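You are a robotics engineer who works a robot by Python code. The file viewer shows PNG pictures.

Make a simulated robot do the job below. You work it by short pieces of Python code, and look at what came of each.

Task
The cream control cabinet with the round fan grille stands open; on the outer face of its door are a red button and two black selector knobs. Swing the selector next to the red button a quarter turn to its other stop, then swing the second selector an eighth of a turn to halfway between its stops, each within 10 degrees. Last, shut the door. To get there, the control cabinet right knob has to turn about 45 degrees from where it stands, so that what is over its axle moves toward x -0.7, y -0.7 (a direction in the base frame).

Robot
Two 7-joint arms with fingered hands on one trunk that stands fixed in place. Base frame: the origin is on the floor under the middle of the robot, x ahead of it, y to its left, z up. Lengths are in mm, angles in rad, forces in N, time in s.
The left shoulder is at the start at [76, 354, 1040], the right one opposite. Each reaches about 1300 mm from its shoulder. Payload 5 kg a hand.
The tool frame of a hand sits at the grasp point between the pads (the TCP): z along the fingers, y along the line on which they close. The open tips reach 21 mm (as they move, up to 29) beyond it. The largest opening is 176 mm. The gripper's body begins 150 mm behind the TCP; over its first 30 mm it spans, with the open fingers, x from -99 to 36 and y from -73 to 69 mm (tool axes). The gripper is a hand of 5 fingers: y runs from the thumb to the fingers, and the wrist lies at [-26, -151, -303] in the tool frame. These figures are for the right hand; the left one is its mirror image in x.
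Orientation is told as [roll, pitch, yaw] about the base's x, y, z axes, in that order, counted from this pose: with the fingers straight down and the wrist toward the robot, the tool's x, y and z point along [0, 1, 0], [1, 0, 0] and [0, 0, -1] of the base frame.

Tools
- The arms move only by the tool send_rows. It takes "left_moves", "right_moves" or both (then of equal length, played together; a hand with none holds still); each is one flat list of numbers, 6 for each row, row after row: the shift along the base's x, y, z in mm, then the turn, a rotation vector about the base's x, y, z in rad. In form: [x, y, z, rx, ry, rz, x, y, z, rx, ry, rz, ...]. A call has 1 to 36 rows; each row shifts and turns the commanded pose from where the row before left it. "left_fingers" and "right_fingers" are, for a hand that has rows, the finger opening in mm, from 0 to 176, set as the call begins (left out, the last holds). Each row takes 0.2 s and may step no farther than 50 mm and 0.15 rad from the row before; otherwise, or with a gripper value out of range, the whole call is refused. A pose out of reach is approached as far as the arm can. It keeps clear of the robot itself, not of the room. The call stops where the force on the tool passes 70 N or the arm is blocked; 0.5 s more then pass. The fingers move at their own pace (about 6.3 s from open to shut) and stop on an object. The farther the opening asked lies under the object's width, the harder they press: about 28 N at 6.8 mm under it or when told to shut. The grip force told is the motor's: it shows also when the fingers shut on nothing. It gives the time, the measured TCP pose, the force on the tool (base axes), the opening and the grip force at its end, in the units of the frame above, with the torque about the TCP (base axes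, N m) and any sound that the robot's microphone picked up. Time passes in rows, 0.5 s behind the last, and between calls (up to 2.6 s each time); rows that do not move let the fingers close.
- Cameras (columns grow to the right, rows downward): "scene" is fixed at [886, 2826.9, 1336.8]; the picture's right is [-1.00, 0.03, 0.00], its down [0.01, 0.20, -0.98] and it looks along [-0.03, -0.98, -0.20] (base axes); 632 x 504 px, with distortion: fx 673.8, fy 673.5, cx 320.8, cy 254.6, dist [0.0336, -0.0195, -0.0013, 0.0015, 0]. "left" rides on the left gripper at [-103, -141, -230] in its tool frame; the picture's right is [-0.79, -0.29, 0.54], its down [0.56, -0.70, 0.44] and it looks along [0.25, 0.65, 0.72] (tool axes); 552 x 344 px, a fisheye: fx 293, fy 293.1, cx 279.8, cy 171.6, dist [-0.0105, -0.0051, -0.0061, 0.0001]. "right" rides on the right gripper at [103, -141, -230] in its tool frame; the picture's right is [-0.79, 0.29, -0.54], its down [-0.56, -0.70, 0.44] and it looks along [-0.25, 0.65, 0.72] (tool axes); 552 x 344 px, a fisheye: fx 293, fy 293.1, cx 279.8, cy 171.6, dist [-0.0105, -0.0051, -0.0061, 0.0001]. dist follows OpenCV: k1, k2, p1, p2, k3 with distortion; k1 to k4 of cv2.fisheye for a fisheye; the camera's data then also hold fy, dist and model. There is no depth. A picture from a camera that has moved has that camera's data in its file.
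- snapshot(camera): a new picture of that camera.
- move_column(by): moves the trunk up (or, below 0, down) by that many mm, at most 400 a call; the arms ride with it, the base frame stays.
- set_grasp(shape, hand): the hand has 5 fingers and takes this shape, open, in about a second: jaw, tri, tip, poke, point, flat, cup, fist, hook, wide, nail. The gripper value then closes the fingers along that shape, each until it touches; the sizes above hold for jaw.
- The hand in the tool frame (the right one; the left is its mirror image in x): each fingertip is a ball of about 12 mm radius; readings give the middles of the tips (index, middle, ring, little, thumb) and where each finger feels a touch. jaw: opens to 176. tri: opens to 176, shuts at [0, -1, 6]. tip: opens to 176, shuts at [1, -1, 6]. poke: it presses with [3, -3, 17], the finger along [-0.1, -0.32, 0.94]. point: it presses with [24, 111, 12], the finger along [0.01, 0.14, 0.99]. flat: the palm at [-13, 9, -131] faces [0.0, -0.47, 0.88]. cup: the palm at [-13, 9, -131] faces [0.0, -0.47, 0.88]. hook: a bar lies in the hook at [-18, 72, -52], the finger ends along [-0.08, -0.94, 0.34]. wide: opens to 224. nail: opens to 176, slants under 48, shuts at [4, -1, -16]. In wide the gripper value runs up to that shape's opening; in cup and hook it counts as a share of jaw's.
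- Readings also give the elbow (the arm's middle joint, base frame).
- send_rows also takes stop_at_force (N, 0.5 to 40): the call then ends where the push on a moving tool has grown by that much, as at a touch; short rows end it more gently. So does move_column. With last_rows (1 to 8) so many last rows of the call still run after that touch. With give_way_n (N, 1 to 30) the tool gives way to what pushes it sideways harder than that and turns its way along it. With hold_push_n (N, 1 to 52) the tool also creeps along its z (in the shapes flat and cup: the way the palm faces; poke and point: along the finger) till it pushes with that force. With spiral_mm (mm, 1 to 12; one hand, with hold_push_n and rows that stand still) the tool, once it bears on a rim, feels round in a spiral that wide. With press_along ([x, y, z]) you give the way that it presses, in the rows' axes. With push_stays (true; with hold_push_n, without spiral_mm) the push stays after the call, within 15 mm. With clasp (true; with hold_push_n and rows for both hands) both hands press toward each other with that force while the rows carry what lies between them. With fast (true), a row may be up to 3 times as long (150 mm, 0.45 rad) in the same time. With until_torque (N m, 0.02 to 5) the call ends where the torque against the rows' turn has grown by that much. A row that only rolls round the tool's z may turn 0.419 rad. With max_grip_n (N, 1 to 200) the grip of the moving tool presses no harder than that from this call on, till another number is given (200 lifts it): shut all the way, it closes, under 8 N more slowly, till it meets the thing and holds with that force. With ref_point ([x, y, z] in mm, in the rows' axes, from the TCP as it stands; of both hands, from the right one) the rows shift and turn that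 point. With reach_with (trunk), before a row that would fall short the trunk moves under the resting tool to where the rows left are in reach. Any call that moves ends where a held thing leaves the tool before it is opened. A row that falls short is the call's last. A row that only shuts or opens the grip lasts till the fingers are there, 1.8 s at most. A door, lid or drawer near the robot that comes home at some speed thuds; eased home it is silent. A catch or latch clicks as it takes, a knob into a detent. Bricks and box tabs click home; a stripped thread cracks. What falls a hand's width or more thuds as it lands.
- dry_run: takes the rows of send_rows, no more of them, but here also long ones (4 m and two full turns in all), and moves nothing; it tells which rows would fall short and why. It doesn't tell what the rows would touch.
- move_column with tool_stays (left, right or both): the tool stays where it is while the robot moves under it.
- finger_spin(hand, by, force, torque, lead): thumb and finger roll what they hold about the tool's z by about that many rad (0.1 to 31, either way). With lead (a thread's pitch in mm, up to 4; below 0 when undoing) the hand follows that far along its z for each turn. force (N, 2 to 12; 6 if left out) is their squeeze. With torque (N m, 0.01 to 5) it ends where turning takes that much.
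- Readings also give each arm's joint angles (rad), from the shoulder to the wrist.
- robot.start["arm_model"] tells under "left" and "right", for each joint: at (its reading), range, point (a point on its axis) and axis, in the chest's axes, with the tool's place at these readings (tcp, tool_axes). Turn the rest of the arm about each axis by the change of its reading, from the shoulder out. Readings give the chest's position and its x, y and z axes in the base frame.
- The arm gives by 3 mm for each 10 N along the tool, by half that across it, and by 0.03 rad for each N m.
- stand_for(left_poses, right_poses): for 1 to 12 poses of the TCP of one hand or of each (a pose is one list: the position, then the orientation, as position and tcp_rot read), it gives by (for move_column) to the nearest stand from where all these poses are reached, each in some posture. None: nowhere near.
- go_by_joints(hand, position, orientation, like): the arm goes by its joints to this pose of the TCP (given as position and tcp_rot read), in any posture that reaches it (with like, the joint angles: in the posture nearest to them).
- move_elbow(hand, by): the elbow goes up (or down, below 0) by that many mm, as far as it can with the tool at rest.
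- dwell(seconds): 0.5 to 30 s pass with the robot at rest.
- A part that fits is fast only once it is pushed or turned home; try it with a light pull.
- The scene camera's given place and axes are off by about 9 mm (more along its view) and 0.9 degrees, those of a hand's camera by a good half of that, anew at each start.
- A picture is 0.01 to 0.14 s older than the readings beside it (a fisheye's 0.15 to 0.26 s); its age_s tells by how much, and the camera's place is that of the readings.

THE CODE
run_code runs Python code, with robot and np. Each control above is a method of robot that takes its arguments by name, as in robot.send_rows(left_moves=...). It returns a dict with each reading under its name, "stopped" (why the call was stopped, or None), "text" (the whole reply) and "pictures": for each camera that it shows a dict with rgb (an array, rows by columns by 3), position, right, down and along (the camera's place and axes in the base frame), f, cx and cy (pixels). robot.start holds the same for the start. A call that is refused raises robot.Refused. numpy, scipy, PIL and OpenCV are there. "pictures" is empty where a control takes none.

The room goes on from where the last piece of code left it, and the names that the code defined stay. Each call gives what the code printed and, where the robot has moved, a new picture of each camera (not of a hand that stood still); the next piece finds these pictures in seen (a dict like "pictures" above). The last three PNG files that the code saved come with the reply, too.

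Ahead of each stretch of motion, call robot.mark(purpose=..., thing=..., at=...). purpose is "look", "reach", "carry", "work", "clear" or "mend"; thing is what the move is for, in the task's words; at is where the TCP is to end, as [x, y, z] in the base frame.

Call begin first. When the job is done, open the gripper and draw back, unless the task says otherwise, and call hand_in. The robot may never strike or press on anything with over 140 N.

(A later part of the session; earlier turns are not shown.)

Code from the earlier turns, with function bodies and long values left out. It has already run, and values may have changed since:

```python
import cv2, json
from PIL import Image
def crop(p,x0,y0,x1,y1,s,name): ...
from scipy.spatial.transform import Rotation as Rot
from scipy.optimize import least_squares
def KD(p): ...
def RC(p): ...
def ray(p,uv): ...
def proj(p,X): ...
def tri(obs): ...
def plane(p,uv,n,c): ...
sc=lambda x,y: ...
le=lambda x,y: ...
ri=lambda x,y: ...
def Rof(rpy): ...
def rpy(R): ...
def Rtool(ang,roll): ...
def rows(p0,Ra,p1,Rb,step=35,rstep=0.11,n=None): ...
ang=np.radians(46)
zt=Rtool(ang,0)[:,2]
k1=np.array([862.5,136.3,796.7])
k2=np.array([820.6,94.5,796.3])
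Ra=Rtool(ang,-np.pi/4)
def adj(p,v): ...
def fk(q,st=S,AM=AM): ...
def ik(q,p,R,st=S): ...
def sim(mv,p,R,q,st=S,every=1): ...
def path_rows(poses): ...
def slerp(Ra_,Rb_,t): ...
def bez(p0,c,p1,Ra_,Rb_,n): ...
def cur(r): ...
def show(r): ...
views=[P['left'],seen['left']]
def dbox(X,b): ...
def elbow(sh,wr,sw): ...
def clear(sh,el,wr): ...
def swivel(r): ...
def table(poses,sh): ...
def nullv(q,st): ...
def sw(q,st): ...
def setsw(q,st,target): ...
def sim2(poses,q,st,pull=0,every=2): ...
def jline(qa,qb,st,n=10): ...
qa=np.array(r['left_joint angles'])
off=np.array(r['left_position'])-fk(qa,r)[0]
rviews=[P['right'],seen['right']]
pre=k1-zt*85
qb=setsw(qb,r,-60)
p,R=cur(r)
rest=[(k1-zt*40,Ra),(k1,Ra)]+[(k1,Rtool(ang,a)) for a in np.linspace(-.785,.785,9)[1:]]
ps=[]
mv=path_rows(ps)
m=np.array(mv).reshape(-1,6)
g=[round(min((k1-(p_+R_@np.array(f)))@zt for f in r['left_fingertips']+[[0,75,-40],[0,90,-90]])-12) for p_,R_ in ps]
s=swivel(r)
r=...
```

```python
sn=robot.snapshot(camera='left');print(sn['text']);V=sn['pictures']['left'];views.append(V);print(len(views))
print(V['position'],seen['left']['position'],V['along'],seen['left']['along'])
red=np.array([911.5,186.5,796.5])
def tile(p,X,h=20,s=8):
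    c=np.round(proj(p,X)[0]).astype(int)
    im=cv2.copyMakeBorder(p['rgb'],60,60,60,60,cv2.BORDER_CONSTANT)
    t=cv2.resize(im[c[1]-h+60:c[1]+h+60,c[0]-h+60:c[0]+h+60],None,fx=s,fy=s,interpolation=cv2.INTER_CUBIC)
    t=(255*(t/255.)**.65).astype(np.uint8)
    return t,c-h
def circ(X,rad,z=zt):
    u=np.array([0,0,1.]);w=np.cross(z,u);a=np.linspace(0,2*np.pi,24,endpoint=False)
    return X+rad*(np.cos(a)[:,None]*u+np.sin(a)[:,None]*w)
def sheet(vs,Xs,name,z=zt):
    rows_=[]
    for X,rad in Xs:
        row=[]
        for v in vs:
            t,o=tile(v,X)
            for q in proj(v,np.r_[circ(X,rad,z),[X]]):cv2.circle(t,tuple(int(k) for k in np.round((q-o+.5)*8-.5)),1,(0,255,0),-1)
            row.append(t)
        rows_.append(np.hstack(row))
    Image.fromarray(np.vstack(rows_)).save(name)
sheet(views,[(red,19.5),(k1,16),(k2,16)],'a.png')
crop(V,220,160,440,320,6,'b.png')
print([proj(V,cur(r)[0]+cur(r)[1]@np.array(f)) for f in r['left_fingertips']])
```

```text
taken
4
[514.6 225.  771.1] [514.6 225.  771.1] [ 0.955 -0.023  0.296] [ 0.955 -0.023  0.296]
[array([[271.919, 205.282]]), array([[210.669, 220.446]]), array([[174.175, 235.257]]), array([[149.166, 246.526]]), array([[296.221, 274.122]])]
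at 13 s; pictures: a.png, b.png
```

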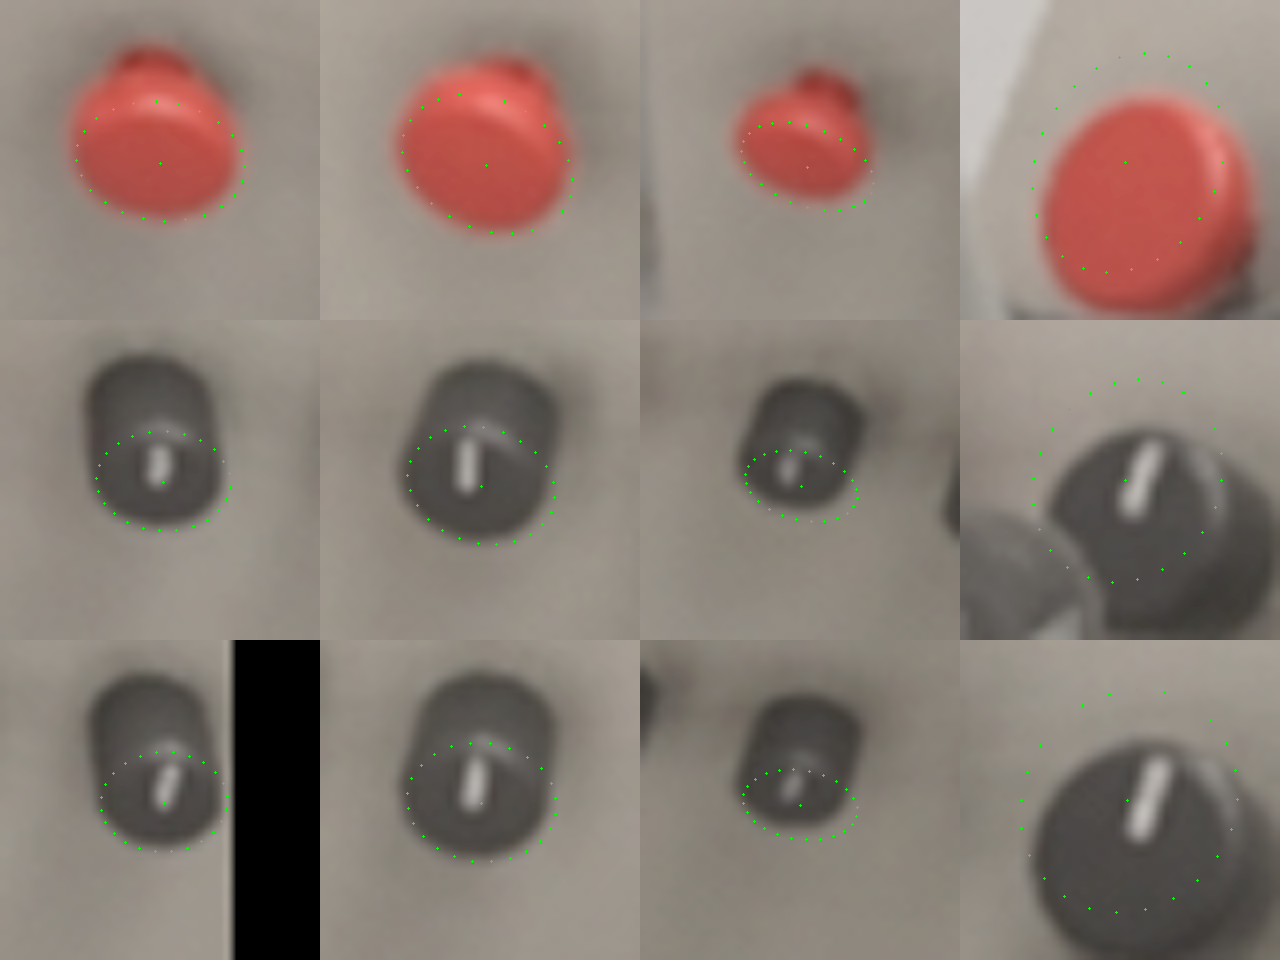

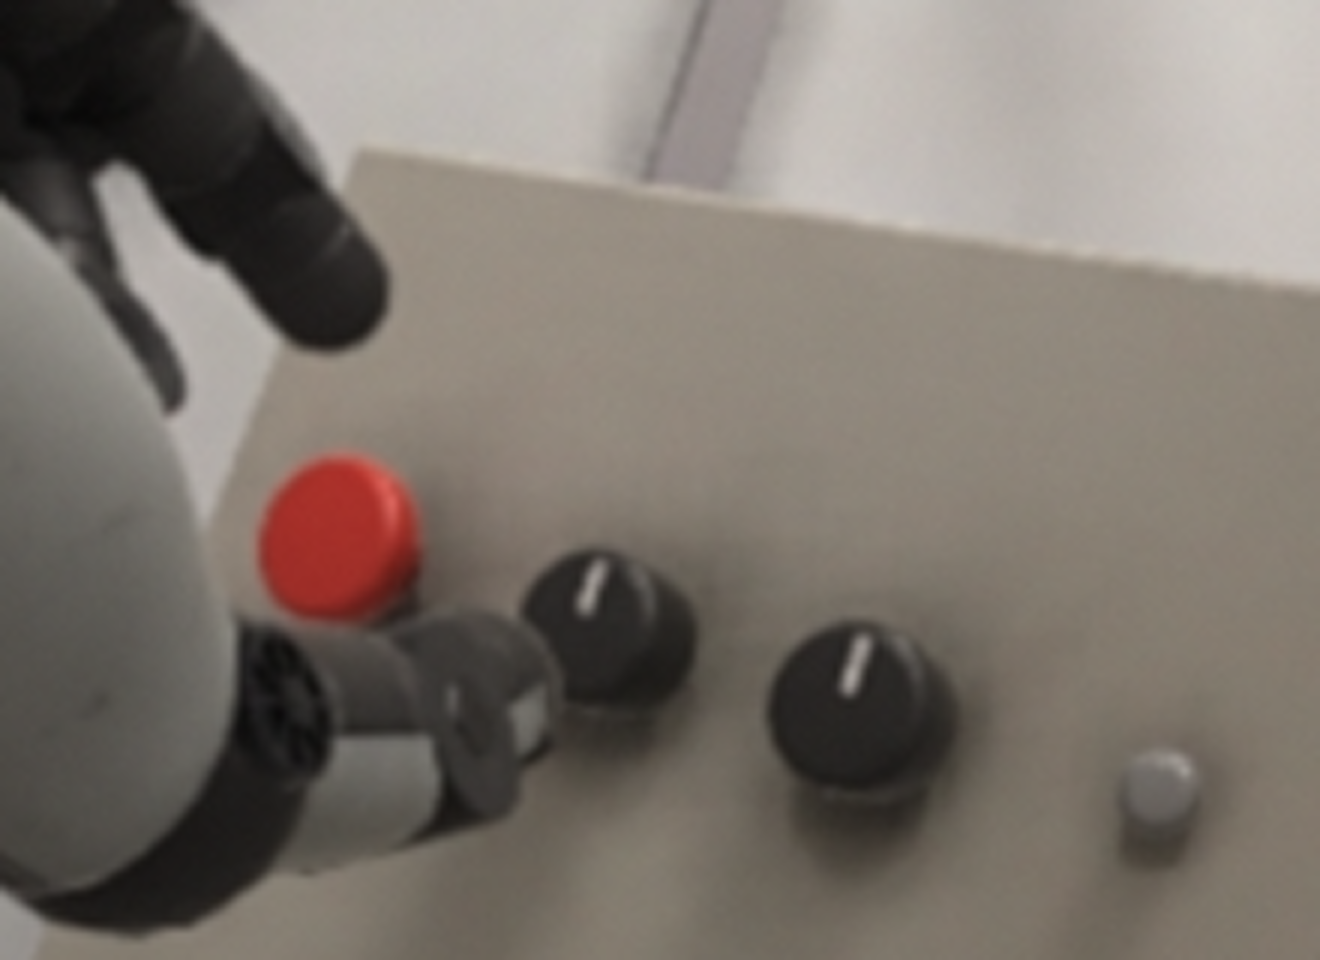

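```python
cor={'dfree':[951,205,915],'cabFR':[738,-18,937],'cabFL':[1047,-20,937],'dhinge':[757,0,915],'lamp':[778,37,797]}
rows_=[];orig={}
for k,X in cor.items():
    row=[]
    for j,v in enumerate(views+rviews):
        c=proj(v,X)[0]
        if not(-10<c[0]<560 and -10<c[1]<350):row.append(np.zeros((240,240,3),np.uint8));continue
        t,o=tile(v,X,15,8);orig[k,j]=o;t[:,0]=0;t[0]=0;row.append(t)
    rows_.append(np.hstack(row))
Image.fromarray(np.vstack(rows_)).save('a.png')
def markc(v,c,h=9):
    c=np.round(c).astype(int);g=v['rgb'].astype(float).mean(2)[c[1]-h:c[1]+h+1,c[0]-h:c[0]+h+1]
    from scipy import ndimage as ni
    gs=cv2.resize(g,None,fx=4,fy=4,interpolation=cv2.INTER_CUBIC);m=h*4
    sub=gs[m-8:m+12,m-8:m+12];iy,ix=np.unravel_index(sub.argmax(),sub.shape);pk=sub.max();th=55+(pk-55)*.5
    lab,_=ni.label(gs>th);M=lab==lab[m-8+iy,m-8+ix];yy,xx=np.nonzero(M);w=gs[M]-th
    uv=np.c_[(xx+.5)/4-.5+c[0]-h,(yy+.5)/4-.5+c[1]-h]
    return (uv*w[:,None]).sum(0)/w.sum(),uv,w
mk={}
for j,(a,b) in enumerate([((159,466),(167,786)),((467,466),(474,785)),((789,468),(792,787)),((1142,478),(1149,798))]):
    for nm,X,q,i in(('m1',k1,a,1),('m2',k2,b,2)):
        o=tile(views[j],X)[1];c=o+(np.array(q)-[320*j,320*i]+.5)/8-.5
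        mk[nm,j]=c;print(nm,j,c,markc(views[j],c,7)[0])
```

```text
m1 0 [512.438  91.812] [512.474  91.72 ]
m2 0 [543.438  94.812] [543.421  94.639]
m1 1 [433.938 217.812] [433.963 217.821]
m2 1 [468.812 223.688] [468.889 223.585]
m1 2 [429.188 286.062] [429.068 286.196]
m2 2 [455.562 291.938] [455.617 291.638]
m1 3 [318.312 257.312] [318.124 257.363]
m2 3 [362.188 270.312] [362.082 270.404]
at 13 s; pictures: a.png
```

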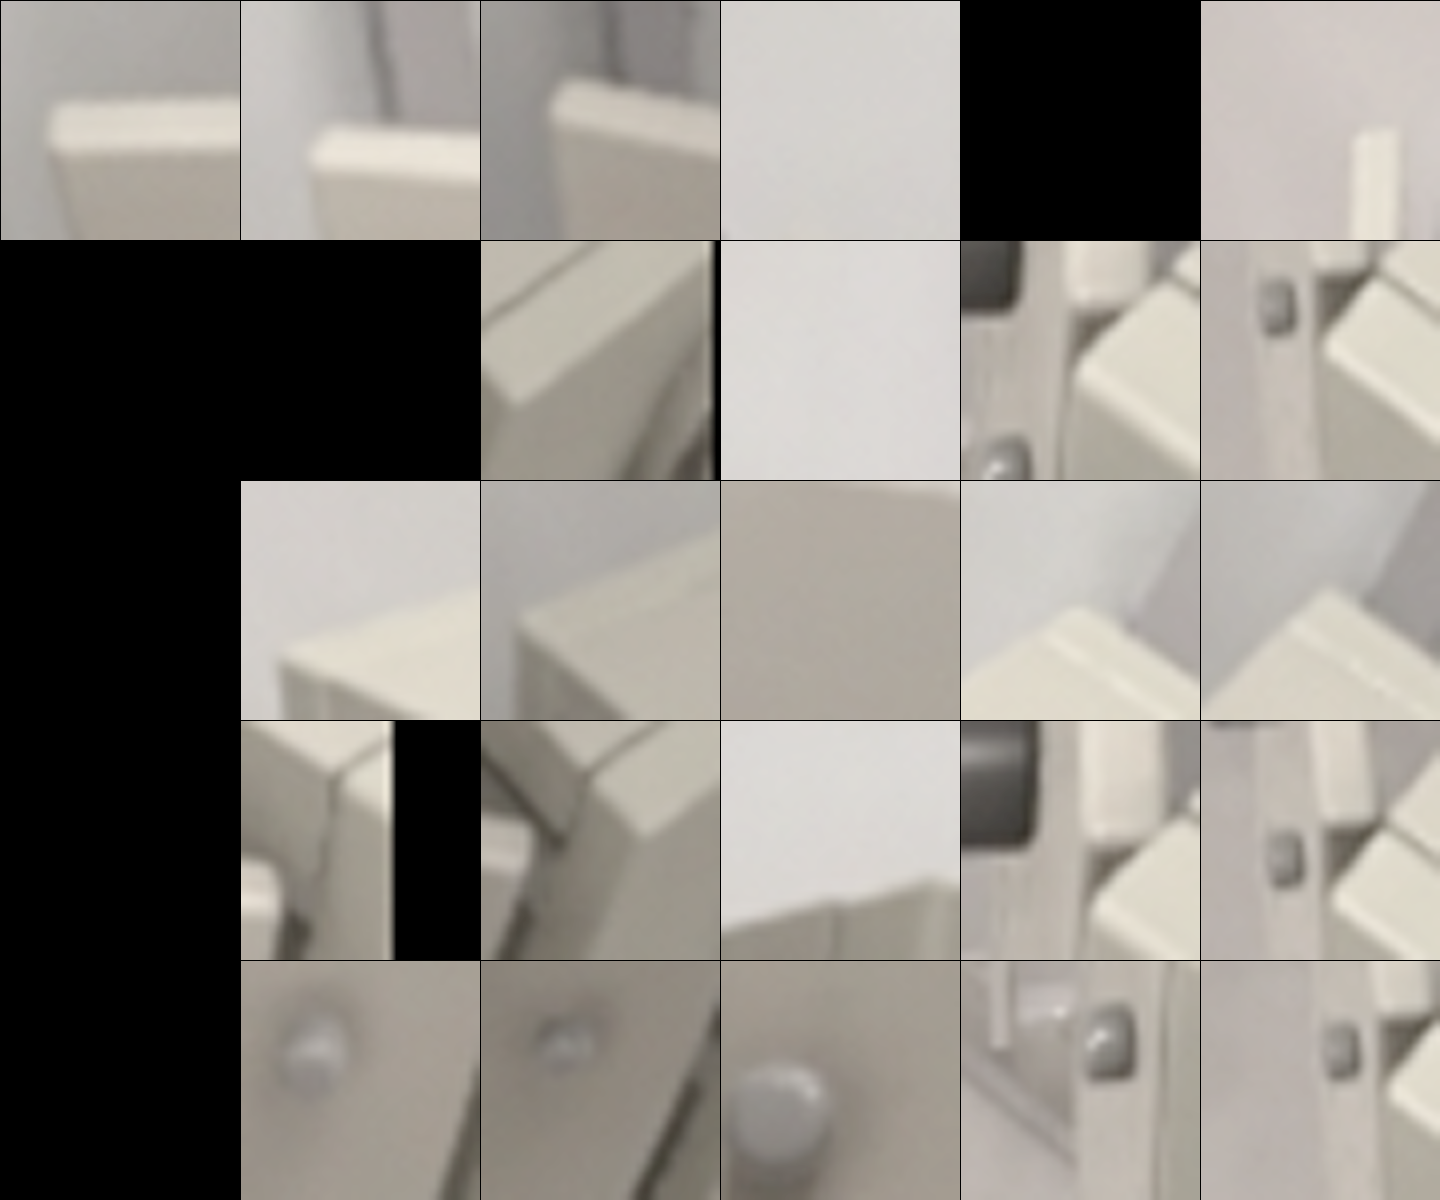

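```python
AV=views+rviews
obs=[(nm,j,markc(views[j],c,7)[0],.3) for (nm,j),c in mk.items()]
def add(k,i,j,x,y,s=.6):obs.append((k,j,orig[k,j]+(np.array([x-240*j,y-240*i])+.5)/8-.5,s))
add('dfree',0,0,54,152);add('dfree',0,1,312,170);add('dfree',0,2,551,116);add('dfree',0,5,1353,132)
obs.append(('dfree',3,np.array([220+358.5/6-.5,160+147.5/6-.5]),.6))
add('cabFR',1,2,515,406);add('cabFR',1,4,1076,372);add('cabFR',1,5,1323,346);add('dhinge',3,1,272,920);add('dhinge',3,2,524,872);add('dhinge',3,4,1085,845);add('dhinge',3,5,1322,826)
add('cabFL',2,1,280,660);add('cabFL',2,2,518,622);add('cabFL',2,4,1080,604);add('cabFL',2,5,1330,588)
add('lamp',4,1,308,1064,.8);add('lamp',4,2,563,1054,.8);add('lamp',4,3,775,1110);add('lamp',4,4,1086,1042);add('lamp',4,5,1325,1053)
for j,q in enumerate([(156,162),(480,165),(802,162),(1132,205)]):
    obs.append(('red',j,tile(views[j],red)[1]+(np.array(q)-[320*j,0]+.5)/8-.5,.6))
obs+= [('red',4,np.array(ri(260,357)[1]),.6),('k1',4,np.array(ri(254,538)[1]),.6),('k2',4,np.array(ri(248,718)[1]),.6)]
obs+= [('k2',3,tile(V,k2)[1]+(np.array([1134-960,852-640])+.5)/8-.5,.4),('k1',3,tile(V,k1)[1]+(np.array([1129-960,529-320])+.5)/8-.5,.6)]
names=['red','k1','k2']+list(cor)
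X0=np.array([red,k1,k2]+list(cor.values()),float)
def mount(p,v):
    q=dict(p);R_=RC(p)@Rot.from_rotvec(v[:3]).as_matrix()
    q['right'],q['down'],q['along']=R_.T;q['position']=p['position']+RC(p)@v[3:6];return q
p,R=cur(r)
tips=[(3,p+R@np.array([0,39.6,5.8]),[274.25,208.25]),(3,p+R@np.array([0,-42.9,5.3]),[299.25,274.6])]
def unpack(x):
    D=dict(zip(names,x[13:].reshape(-1,3)));D['m1']=D['k1']+[0,0,x[12]];D['m2']=D['k2']+[0,0,x[12]];return D
def res(x):
    D=unpack(x);C=[mount(v,x[:6] if j<4 else x[6:12]) for j,v in enumerate(AV)]
    e=[(proj(C[j],D[n])[0]-uv)/s for n,j,uv,s in obs]+[(proj(C[j],X)[0]-uv)/1.2 for j,X,uv in tips]
    return np.r_[np.concatenate(e),x[:3]/.007,x[3:6]/4,x[6:9]/.007,x[9:12]/4,(D['k1'][2]-D['k2'][2])/.3,(D['red'][2]-D['k1'][2])/.5,(D['dfree'][2]-D['dhinge'][2]),D['cabFR'][2]-D['cabFL'][2]]
f=least_squares(res,np.r_[np.zeros(12),8,X0.ravel()],x_scale='jac');D=unpack(f.x);ML=f.x[:6];MR=f.x[6:12]
print(f.x[:13],np.sqrt(np.mean(f.fun**2)));sd=np.sqrt(np.diag(np.linalg.inv(f.jac.T@f.jac)));print(sd[13:22])
for k in D:print(k,D[k])
print(f.fun.round(1))
for a,b in(('dfree','dhinge'),('k1','k2'),('cabFL','cabFR')):
    d=D[a]-D[b];print(a,np.degrees(np.arctan2(d[1],d[0])),np.linalg.norm(d))
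```

```text
[-0.005  0.009 -0.004 -4.21  -4.502  3.049  0.005  0.001  0.003  2.912 -0.206  8.376  7.627] 0.7945667868214732
[1.463 0.91  0.8   1.265 0.787 0.74  1.236 0.829 0.734]
red [918.537 183.671 793.292]
k1 [869.199 134.46  793.226]
k2 [826.621  91.275 793.211]
dfree [978.827 207.813 896.178]
cabFR [754.923 -14.036 916.048]
cabFL [1083.958  -15.235  916.26 ]
dhinge [774.829   3.699 896.008]
lamp [793.947  38.311 795.094]
m1 [869.199 134.46  800.852]
m2 [826.621  91.275 800.838]
[-1.3  0.5 -1.8  1.   2.3 -0.3  1.9 -1.2  0.3 -0.9  0.2  0.1 -0.3  0.2  0.1  0.2  0.4  0.6  0.8 -0.8 -0.4  0.1 -0.2 -1.  -0.4  0.5  0.1 -0.1  0.2
 -0.2 -0.5  0.2  0.6  0.  -0.1  0.5  0.5 -0.2 -0.2 -0.5  0.5  0.4 -0.1 -0.2 -0.2  1.   0.1 -1.4  0.8  0.4 -0.3  0.6 -0.3 -0.4  0.7  0.2 -0.  -0.2
  0.   0.4  0.9  0.4 -0.8 -0.4 -0.4 -0.5  0.9  0.5 -0.8  0.2 -0.3  1.2 -1.  -0.7 -1.4 -0.9 -0.8  0.4 -1.1  3.  -0.8  1.3 -0.6 -1.1 -1.1  0.8  0.7
  0.2  0.4  0.7 -0.1  2.1  0.   0.1  0.2 -0.2]
dfree 45.01636144841421 288.57959265298166
k1 45.405289990822595 60.645169507834055
cabFL -0.2086955860144197 329.0373621284942
at 13 s; pictures: none, as the robot has not moved
```

```python
k1=D['k1'].copy();k2=D['k2'].copy();red=D['red'].copy();ang=np.radians(45);zt=Rtool(ang,0)[:,2];Ra=Rtool(ang,-np.pi/4)
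def ease(p0,A,p1,B,n):
    ts=np.linspace(0,1,n+1);ts=1-(1-ts)**1.6
    return path_rows([(p0+(p1-p0)*t,slerp(A,B,t)) for t in ts])
robot.mark(purpose='reach',thing='selector next to the red button',at=[float(v) for v in k1+zt*3])
r=robot.send_rows(left_moves=ease(*cur(r),k1-zt*20,Ra,5),left_fingers=50);show(r);print(swivel(r))
def look(name='a.png',extra=()):
    v=mount(robot.snapshot(camera='left')['pictures']['left'],ML);x0,y0,s=200,150,6
    im=cv2.resize(v['rgb'][y0:y0+170,x0:x0+210],None,fx=s,fy=s,interpolation=cv2.INTER_CUBIC);im=(255*(im/255.)**.7).astype(np.uint8)
    p,R=cur(r)
    for X,col in [(np.r_[circ(k1,16.3,zt),circ(k2,16.3,zt),circ(red,20,zt),[k1],[k2]],(0,255,0)),([p+R@np.array(r['left_fingertips'][i]) for i in(0,4)],(255,255,0))]:
        for q in proj(v,X):cv2.circle(im,tuple(int(k) for k in np.round((q-[x0,y0]+.5)*s-.5)),2,col,-1)
    Image.fromarray(im).save(name);return v
v5=look();p,R=cur(r);print('k1 in tool',R.T@(k1-p))
```

```text
clock: 14.8
left_position: [857.1, 150.0, 792.0]
left_tcp_rot: [-1.55, -0.782, 0.764]
left_ft_force: [-0.6, -0.3, -0.4]
left_wrist_torque: [0.01, -0.01, 0.01]
left_width: 47.2
left_grasp_force: 0.1
left_shape: tip
left_fingertips: [[-0.8, 37.5, 7.6], [15.3, -6.9, -81.8], [42.8, -13.5, -97.2], [63.0, -14.5, -108.7], [-0.4, -38.6, 6.4]]
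left_joint angles: [0.293, 0.37, -0.627, 1.422, 0.756, 0.634, 0.536]
left_elbow: [169.6, 512.4, 788.7]
left joints allow a turn about the tool's z of: [3.665, -0.698]
trunk travel left (down, up): [-402.0, 399.0]
chest position: [35.6, -0.4, 1242.3]
chest axes: [[0.9965, -0.0001, -0.0836], [0.0001, 1.0, -0.0001], [0.0836, 0.0001, 0.9965]]
stopped None
(np.float64(-52.91546046922586), (np.float64(201.00908459027028), 'mon'))
k1 in tool [-2.696 -0.566 19.539]
at 15 s; pictures: scene, left, a.png
```

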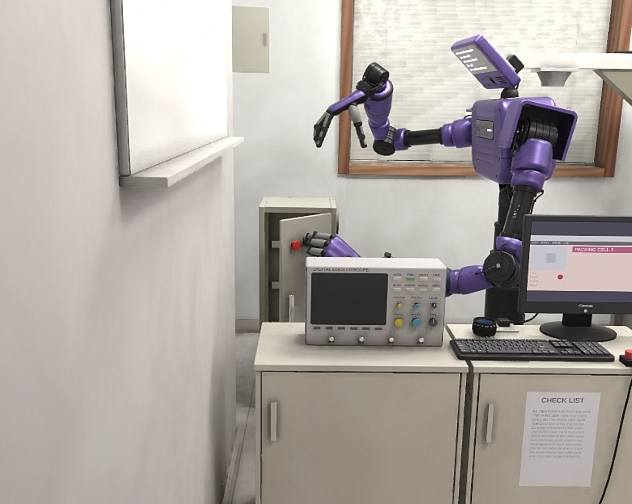

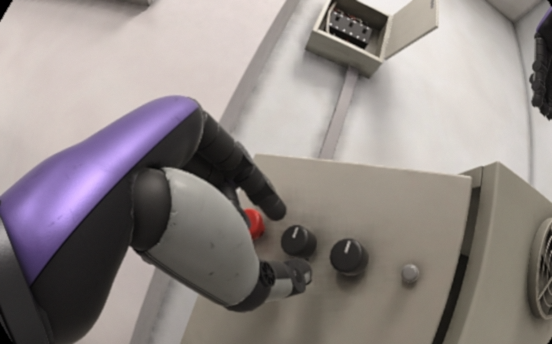

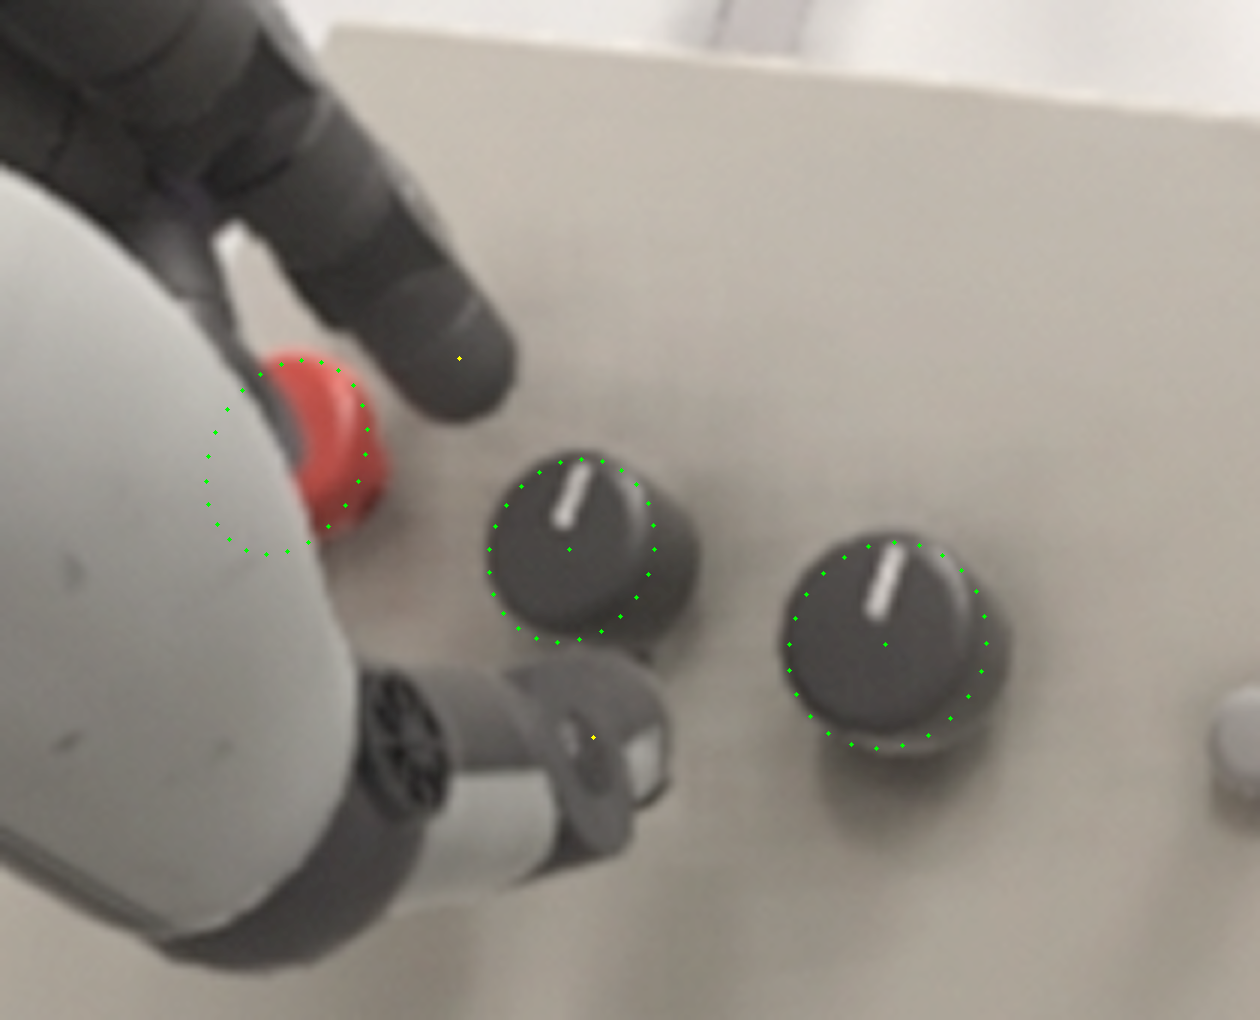

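```python
k1[2]+=.7;k2[2]+=.7;red[2]+=.7
r=robot.send_rows(left_moves=rows(*cur(r),k1+zt*2.5,Ra,n=4),stop_at_force=4);p,R=cur(r);print(r['stopped'],r['left_ft_force'],R.T@(k1-p),Rot.from_matrix(R@Ra.T).as_rotvec())
if r['stopped'] is None and np.abs((R.T@(k1-p))[:2]).max()<2.5:
    r=robot.send_rows(left_moves=[0]*6*4,left_fingers=24,max_grip_n=25)
show(r);v6=look();p,R=cur(r);print('k1 in tool',R.T@(k1-p))
```

```text
None [-0.9, 0.2, 0.5] [ 1.196  1.66  -0.895] [-0.001  0.001 -0.002]
clock: 17.8
left_position: [868.3, 132.8, 794.5]
left_tcp_rot: [-1.571, -0.784, 0.784]
left_ft_force: [0.4, -1.3, 2.2]
left_mean force: [0.44, -0.3, 0.04]
left_wrist_torque: [0.03, -0.02, 0.0]
left_width: 29.4
left_grasp_force: 23.0
left_shape: tip
left_fingertips: [[-1.2, 27.0, 6.7], [15.3, -4.8, -101.4], [43.6, -9.5, -113.9], [65.2, -10.8, -123.3], [1.5, -25.5, 5.1]]
left_touch: [[-2.0, 18.5, 6.6], -, -, -, [0.9, -16.8, 5.8]]
left_joint angles: [0.319, 0.328, -0.634, 1.379, 0.745, 0.649, 0.529]
left_elbow: [182.8, 497.4, 786.7]
left joints allow a turn about the tool's z of: [3.491, -0.698]
trunk travel left (down, up): [-402.0, 399.0]
chest position: [35.7, -0.6, 1242.4]
chest axes: [[0.9965, -0.0001, -0.0836], [0.0001, 1.0, 0.0001], [0.0836, -0.0001, 0.9965]]
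stopped None
k1 in tool [ 1.684  0.875 -0.541]
at 18 s; pictures: scene, left, a.png
```

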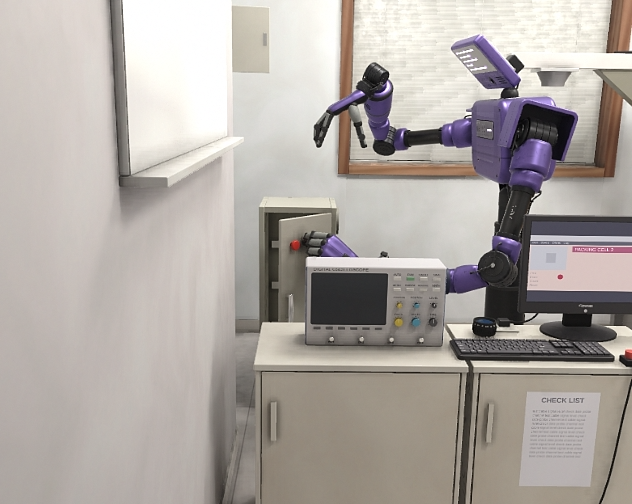

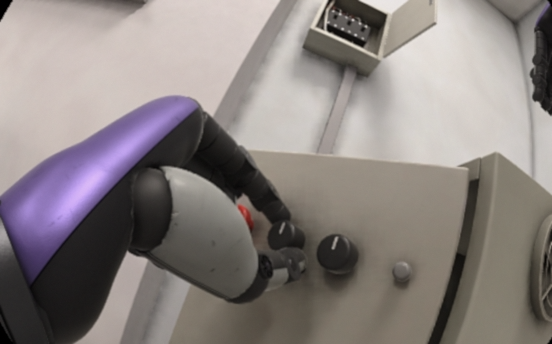

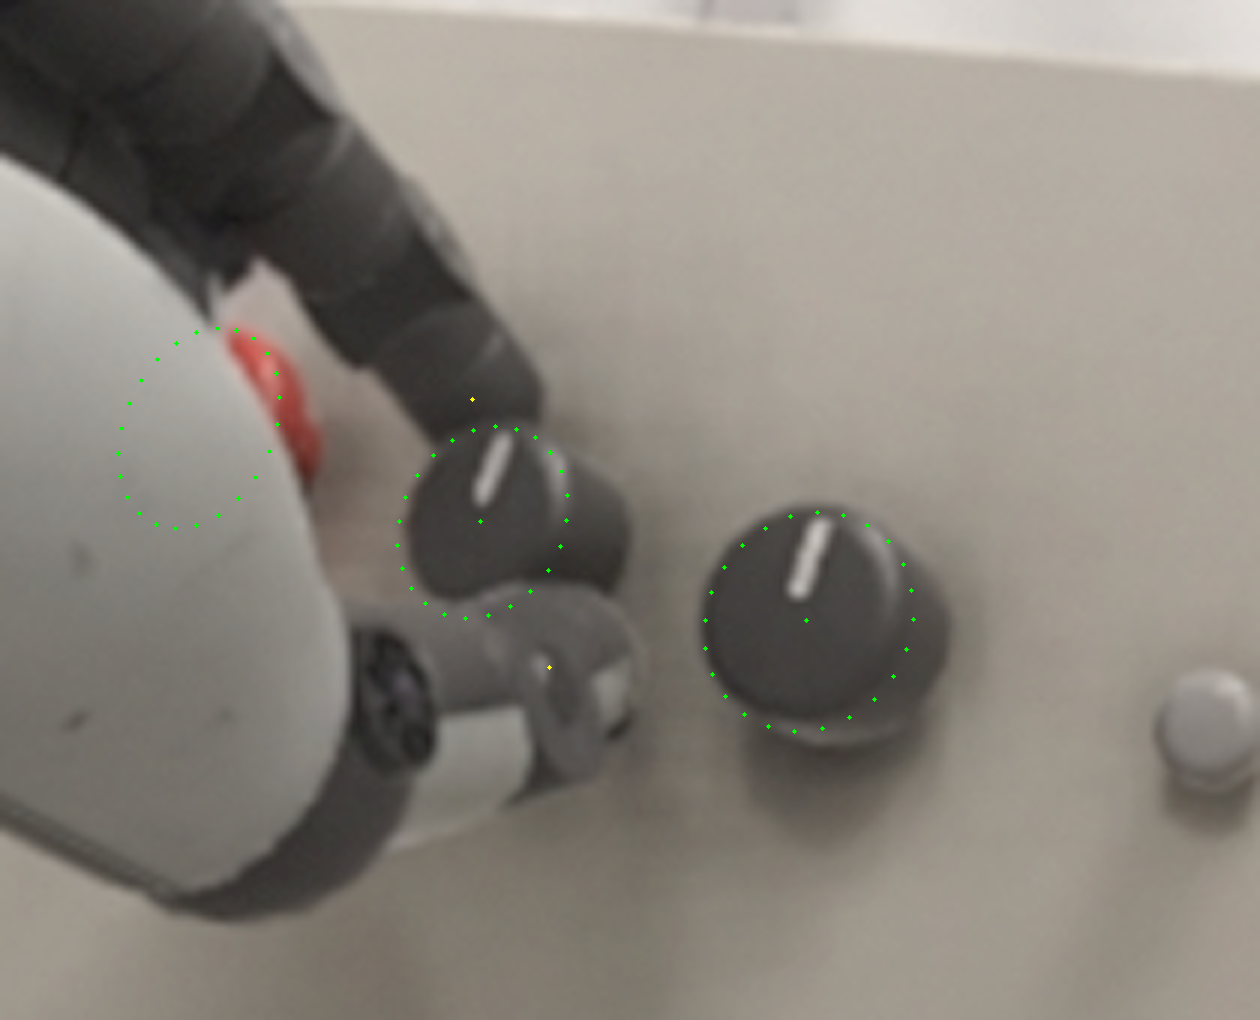

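```python
p,R=cur(r);ref=R@np.array([0.3,0.9,0])
robot.mark(purpose='work',thing='selector next to the red button',at=[float(v) for v in p])
st=[.06,.1]+[.125]*10+[.09,.06,.04,.03]
mv=[float(v) for a in st for v in np.r_[0,0,0,zt*a]]
r=robot.send_rows(left_moves=mv,until_torque=0.45,ref_point=[float(v) for v in ref]);show(r);print(swivel(r))
p2,R2=cur(r);print('turned',np.degrees(Rot.from_matrix(R2@R.T).as_rotvec()@zt),R2.T@(k1-p2))
v7=look()
def rect(v,X,h=24,s=8,z=None):
    z=zt if z is None else z;u=np.array([0,0,1.]);w=np.cross(z,u);g=(np.arange(2*h*s)+.5)/s-h
    A,B=np.meshgrid(g,g);uv=proj(v,X+A.reshape(-1,1)*w-B.reshape(-1,1)*u).astype(np.float32)
    return cv2.remap(v['rgb'],uv[:,0].reshape(A.shape),uv[:,1].reshape(A.shape),cv2.INTER_CUBIC),A,B
def markang(v,X,z=None):
    from scipy import ndimage as ni
    im,A,B=rect(v,X,z=z);g=im.astype(float).mean(2);inner=np.hypot(A,B)<10
    iy,ix=np.unravel_index((g*inner).argmax(),g.shape);th=(g[iy,ix]+np.median(g[inner]))/2
    lab,_=ni.label(g>th);M=lab==lab[iy,ix];Q=np.c_[A[M],-B[M]];c=Q.mean(0);d=np.linalg.svd(Q-c,full_matrices=False)[2][0];d*=np.sign(d@c)
    return round(float(np.degrees(np.arctan2(d[0],d[1]))),1),c.round(1)
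for v in (v5,v6,v7):print(markang(v,k1),markang(v,k2))
Image.fromarray(np.vstack([np.hstack([rect(v,X)[0] for v in(v5,v6,v7)]) for X in(k1,k2)])).save('b.png')
```

```text
clock: 21.4
left_position: [868.4, 133.1, 793.0]
left_tcp_rot: [1.573, -0.737, -2.362]
left_ft_force: [-1.8, 0.7, 1.4]
left_wrist_torque: [-0.17, 0.09, -0.08]
left_width: 29.2
left_grasp_force: 22.7
left_shape: tip
left_fingertips: [[-1.6, 27.2, 6.9], [15.1, -4.3, -102.9], [43.8, -8.7, -115.4], [65.8, -8.7, -123.4], [-0.2, -27.2, 5.1]]
left_touch: [[-1.9, 19.3, 8.0], -, -, -, [1.3, -15.3, 5.2]]
left_joint angles: [0.719, 0.497, -0.932, 1.004, -0.065, 1.187, 0.005]
left_elbow: [328.8, 567.8, 897.2]
left joints allow a turn about the tool's z of: [1.92, -2.269]
trunk travel left (down, up): [-402.0, 399.0]
chest position: [34.9, -0.4, 1242.8]
chest axes: [[0.9965, -0.0001, -0.0833], [0.0001, 1.0, 0.0], [0.0833, 0.0, 0.9965]]
heard: click
stopped None
(np.float64(-27.69047326072998), (np.float64(191.12025406089768), 'mon'))
turned 92.85241939045123 [ 1.711 -0.507 -0.402]
(0.9, array([-3.4,  8.5])) (-0.3, array([-3.5,  9. ]))
(0.2, array([-1.6,  9.1])) (-0.3, array([-2.9,  9.1]))
(89.5, array([6.7, 6.3])) (135.3, array([6.6, 4.8]))
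at 21 s; pictures: scene, left, a.png, b.png
```

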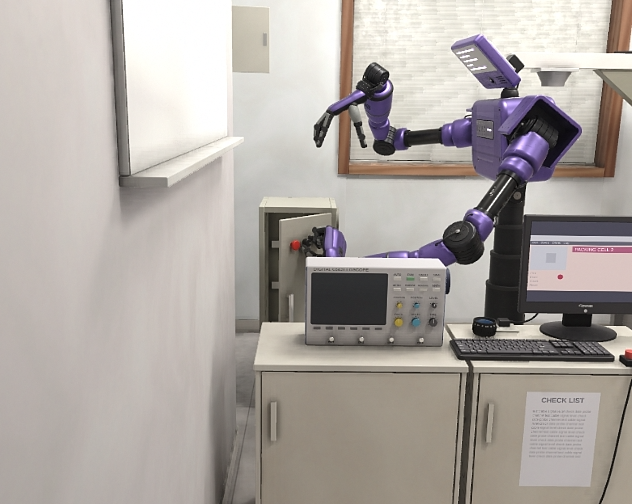

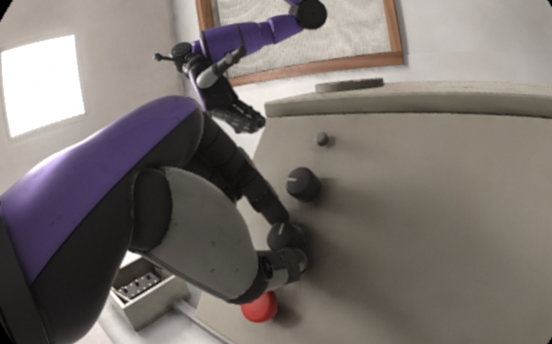

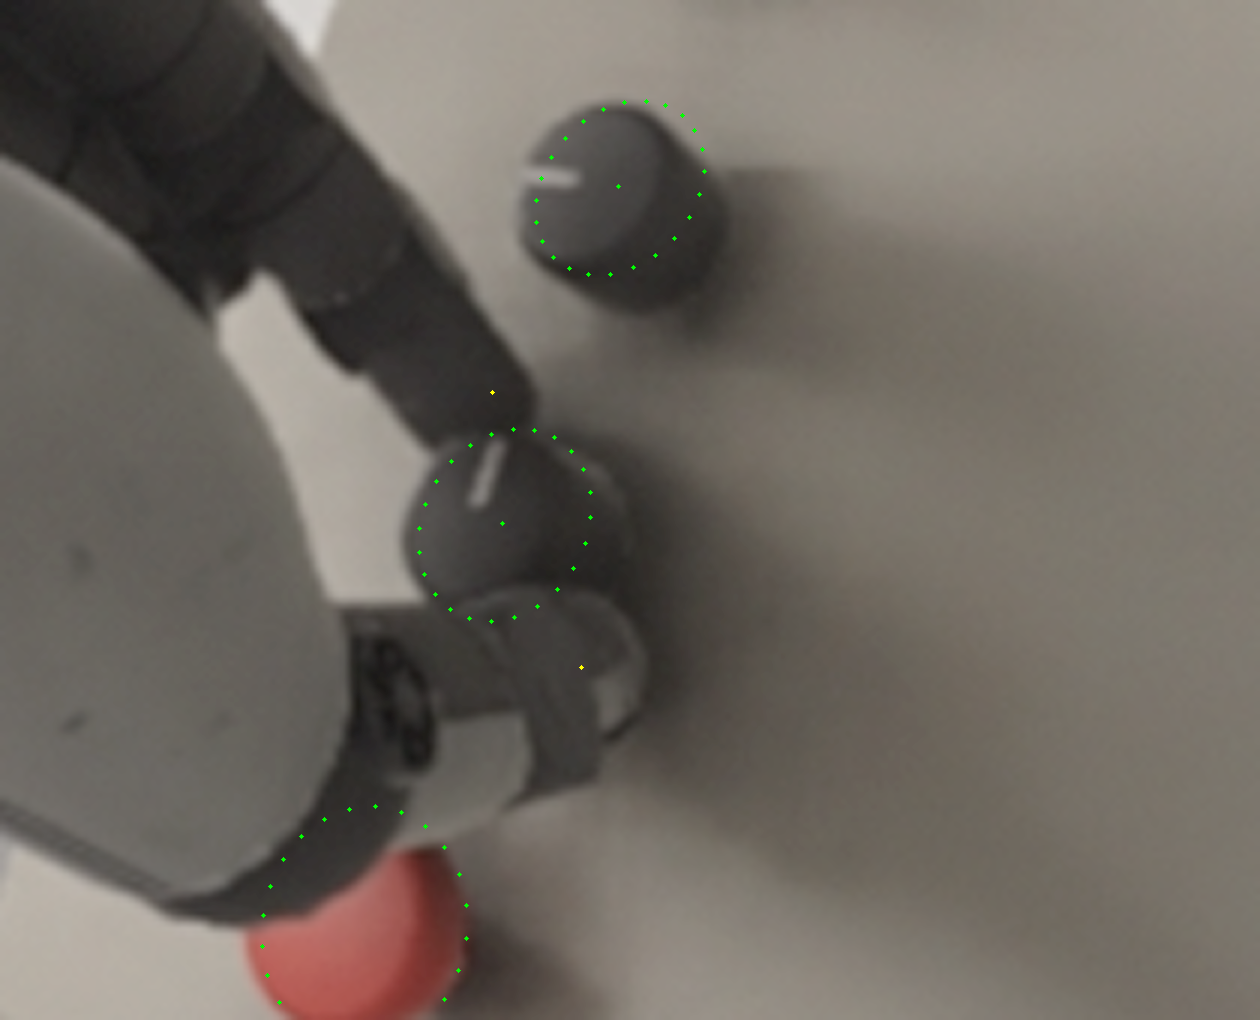

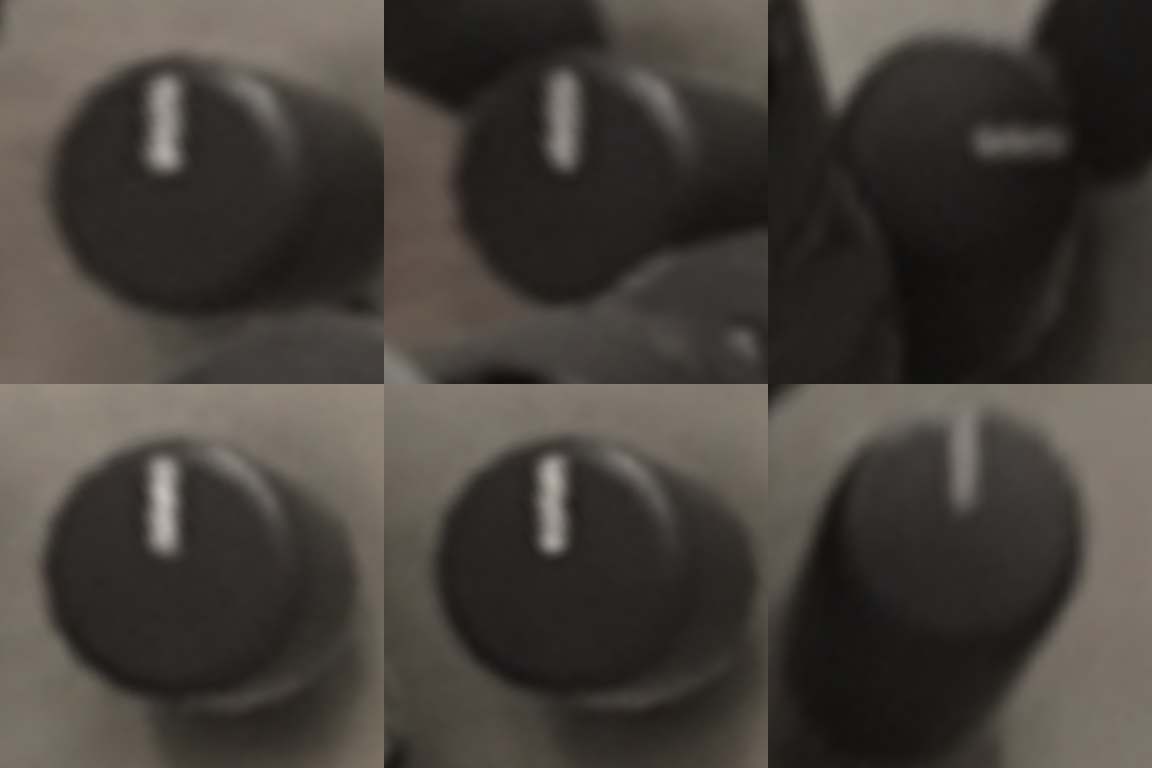

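```python
g1=(p+p2)/2;g2=g1+(k2-k1);print(g2)
Rc=Rtool(ang,0.0)
p,R=cur(r)
robot.mark(purpose='clear',thing='selector next to the red button',at=[float(v) for v in p-zt*30])
r=robot.send_rows(left_moves=[0]*6,left_fingers=50);print(r['left_width'],r['left_fingertips'])
assert r['left_width']>42
robot.mark(purpose='reach',thing='second selector',at=[float(v) for v in g2])
B=[p,p-zt*58,g2-zt*58,g2-zt*20];ps=[]
for t in np.linspace(0,1,13):
    s=np.clip((t-.1)/.8,0,1);s=s*s*(3-2*s)
    ps.append(((1-t)**3*B[0]+3*t*(1-t)**2*B[1]+3*t*t*(1-t)*B[2]+t**3*B[3],slerp(R,Rc,s)))
w=np.cross(zt,[0,0,1]);print([(round((a-p)@zt),round((a-p)@w)) for a,_ in ps])
r=robot.send_rows(left_moves=path_rows(ps));show(r);print(swivel(r))
v8=look();p,R=cur(r);print('g2 in tool',R.T@(g2-p),Rot.from_matrix(R@Rc.T).as_rotvec());print(markang(v8,k1),markang(v8,k2))
Image.fromarray(np.hstack([rect(v8,X)[0] for X in(k1,k2)])).save('b.png')
```

```text
[825.772  89.765 793.735]
57.7 [[0.5, 43.0, 6.9], [14.8, -6.8, -83.6], [43.3, -11.5, -97.4], [63.9, -12.5, -112.1], [0.4, -38.9, 5.6]]
[(0, 0), (-13, 1), (-24, 5), (-33, 9), (-39, 16), (-44, 23), (-46, 30), (-46, 38), (-44, 45), (-41, 51), (-35, 56), (-28, 60), (-20, 61)]
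clock: 26.0
left_position: [813.3, 103.4, 793.6]
left_tcp_rot: [1.131, -1.559, -1.921]
left_ft_force: [0.1, 0.3, -0.3]
left_wrist_torque: [-0.03, -0.01, 0.03]
left_width: 53.6
left_grasp_force: 0.0
left_shape: tip
left_fingertips: [[-2.0, 37.2, 7.0], [16.9, -6.9, -82.9], [44.7, -11.9, -96.8], [63.5, -13.7, -108.1], [0.4, -38.9, 5.6]]
left_joint angles: [0.449, 0.445, -0.824, 1.255, 0.358, 0.988, 0.272]
left_elbow: [234.6, 542.2, 824.7]
left joints allow a turn about the tool's z of: [2.618, -1.396]
trunk travel left (down, up): [-402.0, 399.0]
chest position: [34.8, -0.4, 1242.6]
chest axes: [[0.9965, 0.0, -0.0833], [0.0, 1.0, 0.0], [0.0833, 0.0, 0.9965]]
stopped None
(np.float64(-38.939545037268), (np.float64(172.26589826717057), 'mon'))
g2 in tool [-0.735  0.236 18.463] [ 0.011 -0.004 -0.005]
(13.1, array([13.9, 12.7])) (-111.9, array([-3.2,  7.7]))
at 26 s; pictures: scene, left, a.png, b.png
```

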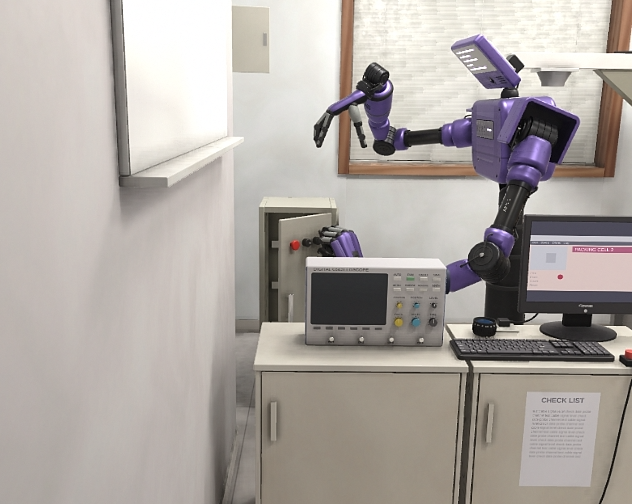

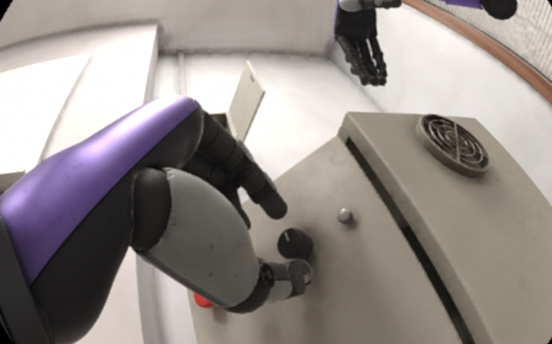

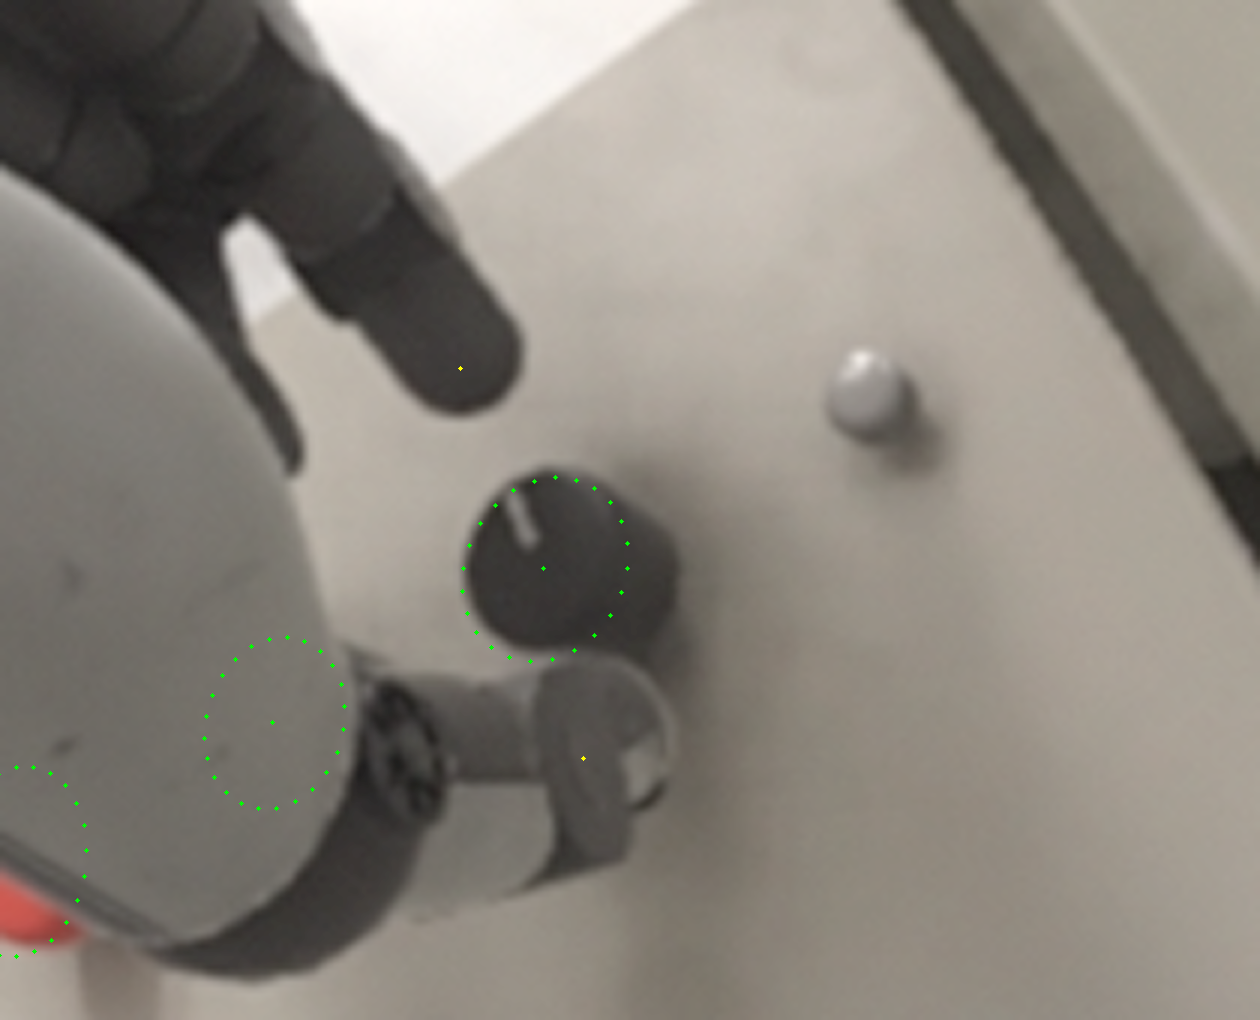

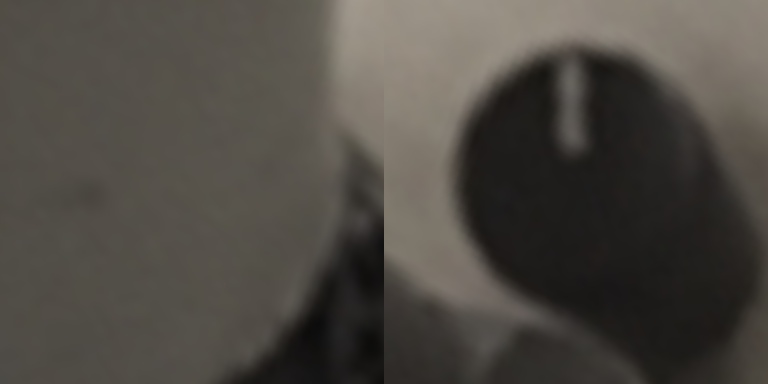

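```python
r=robot.send_rows(left_moves=rows(*cur(r),g2+zt*1.5,Rc,n=4),stop_at_force=4);p,R=cur(r);print(r['stopped'],r['left_ft_force'],R.T@(g2-p),Rot.from_matrix(R@Rc.T).as_rotvec())
if r['stopped'] is None and np.abs((R.T@(g2-p))[:2]).max()<2.5:
    r=robot.send_rows(left_moves=[0]*6*3,left_fingers=24,max_grip_n=25)
show(r);v9=look()
def markang(v,X,z=None):
    from scipy import ndimage as ni
    im,A,B=rect(v,X,z=z);g=cv2.GaussianBlur(im.astype(np.float32).mean(2),(0,0),3)
    g=cv2.morphologyEx(g,cv2.MORPH_TOPHAT,cv2.getStructuringElement(cv2.MORPH_ELLIPSE,(61,61)));inner=np.hypot(A,B)<13
    iy,ix=np.unravel_index((g*inner).argmax(),g.shape)
    lab,_=ni.label(g>g[iy,ix]*.55);M=lab==lab[iy,ix];Q=np.c_[A[M],-B[M]];c=Q.mean(0);d=np.linalg.svd(Q-c,full_matrices=False)[2][0];d*=np.sign(d@c)
    return round(float(np.degrees(np.arctan2(d[0],d[1]))),1),c.round(1)
print(markang(v8,k2),markang(v9,k2))
```

```text
None [-2.0, 1.4, 0.5] [ 0.448 -1.364 -1.057] [-0.    -0.    -0.002]
clock: 28.6
left_position: [824.7, 88.1, 793.8]
left_tcp_rot: [0.195, -1.569, -0.979]
left_ft_force: [-4.9, -1.4, 0.4]
left_mean force: [-2.2, -1.02, -0.06]
left_wrist_torque: [0.03, -0.12, -0.04]
left_width: 38.1
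left_grasp_force: 24.9
left_shape: tip
left_fingertips: [[-1.4, 25.7, 4.8], [14.7, -4.8, -101.9], [44.2, -9.3, -114.0], [65.7, -9.2, -123.5], [-0.6, -27.3, 2.7]]
left_touch: [[-1.0, 16.6, 5.1], -, -, -, [2.4, -16.4, 2.6]]
left_joint angles: [0.464, 0.41, -0.826, 1.222, 0.356, 0.981, 0.271]
left_elbow: [238.1, 527.4, 821.4]
left joints allow a turn about the tool's z of: [2.618, -1.396]
trunk travel left (down, up): [-402.0, 399.0]
chest position: [34.8, -0.6, 1242.6]
chest axes: [[0.9965, 0.0, -0.0833], [0.0, 1.0, 0.0001], [0.0833, -0.0001, 0.9965]]
stopped None
(-1.0, array([-0.6, 10.6])) (-1.9, array([-4.1, 11.5]))
at 29 s; pictures: scene, left, a.png
```

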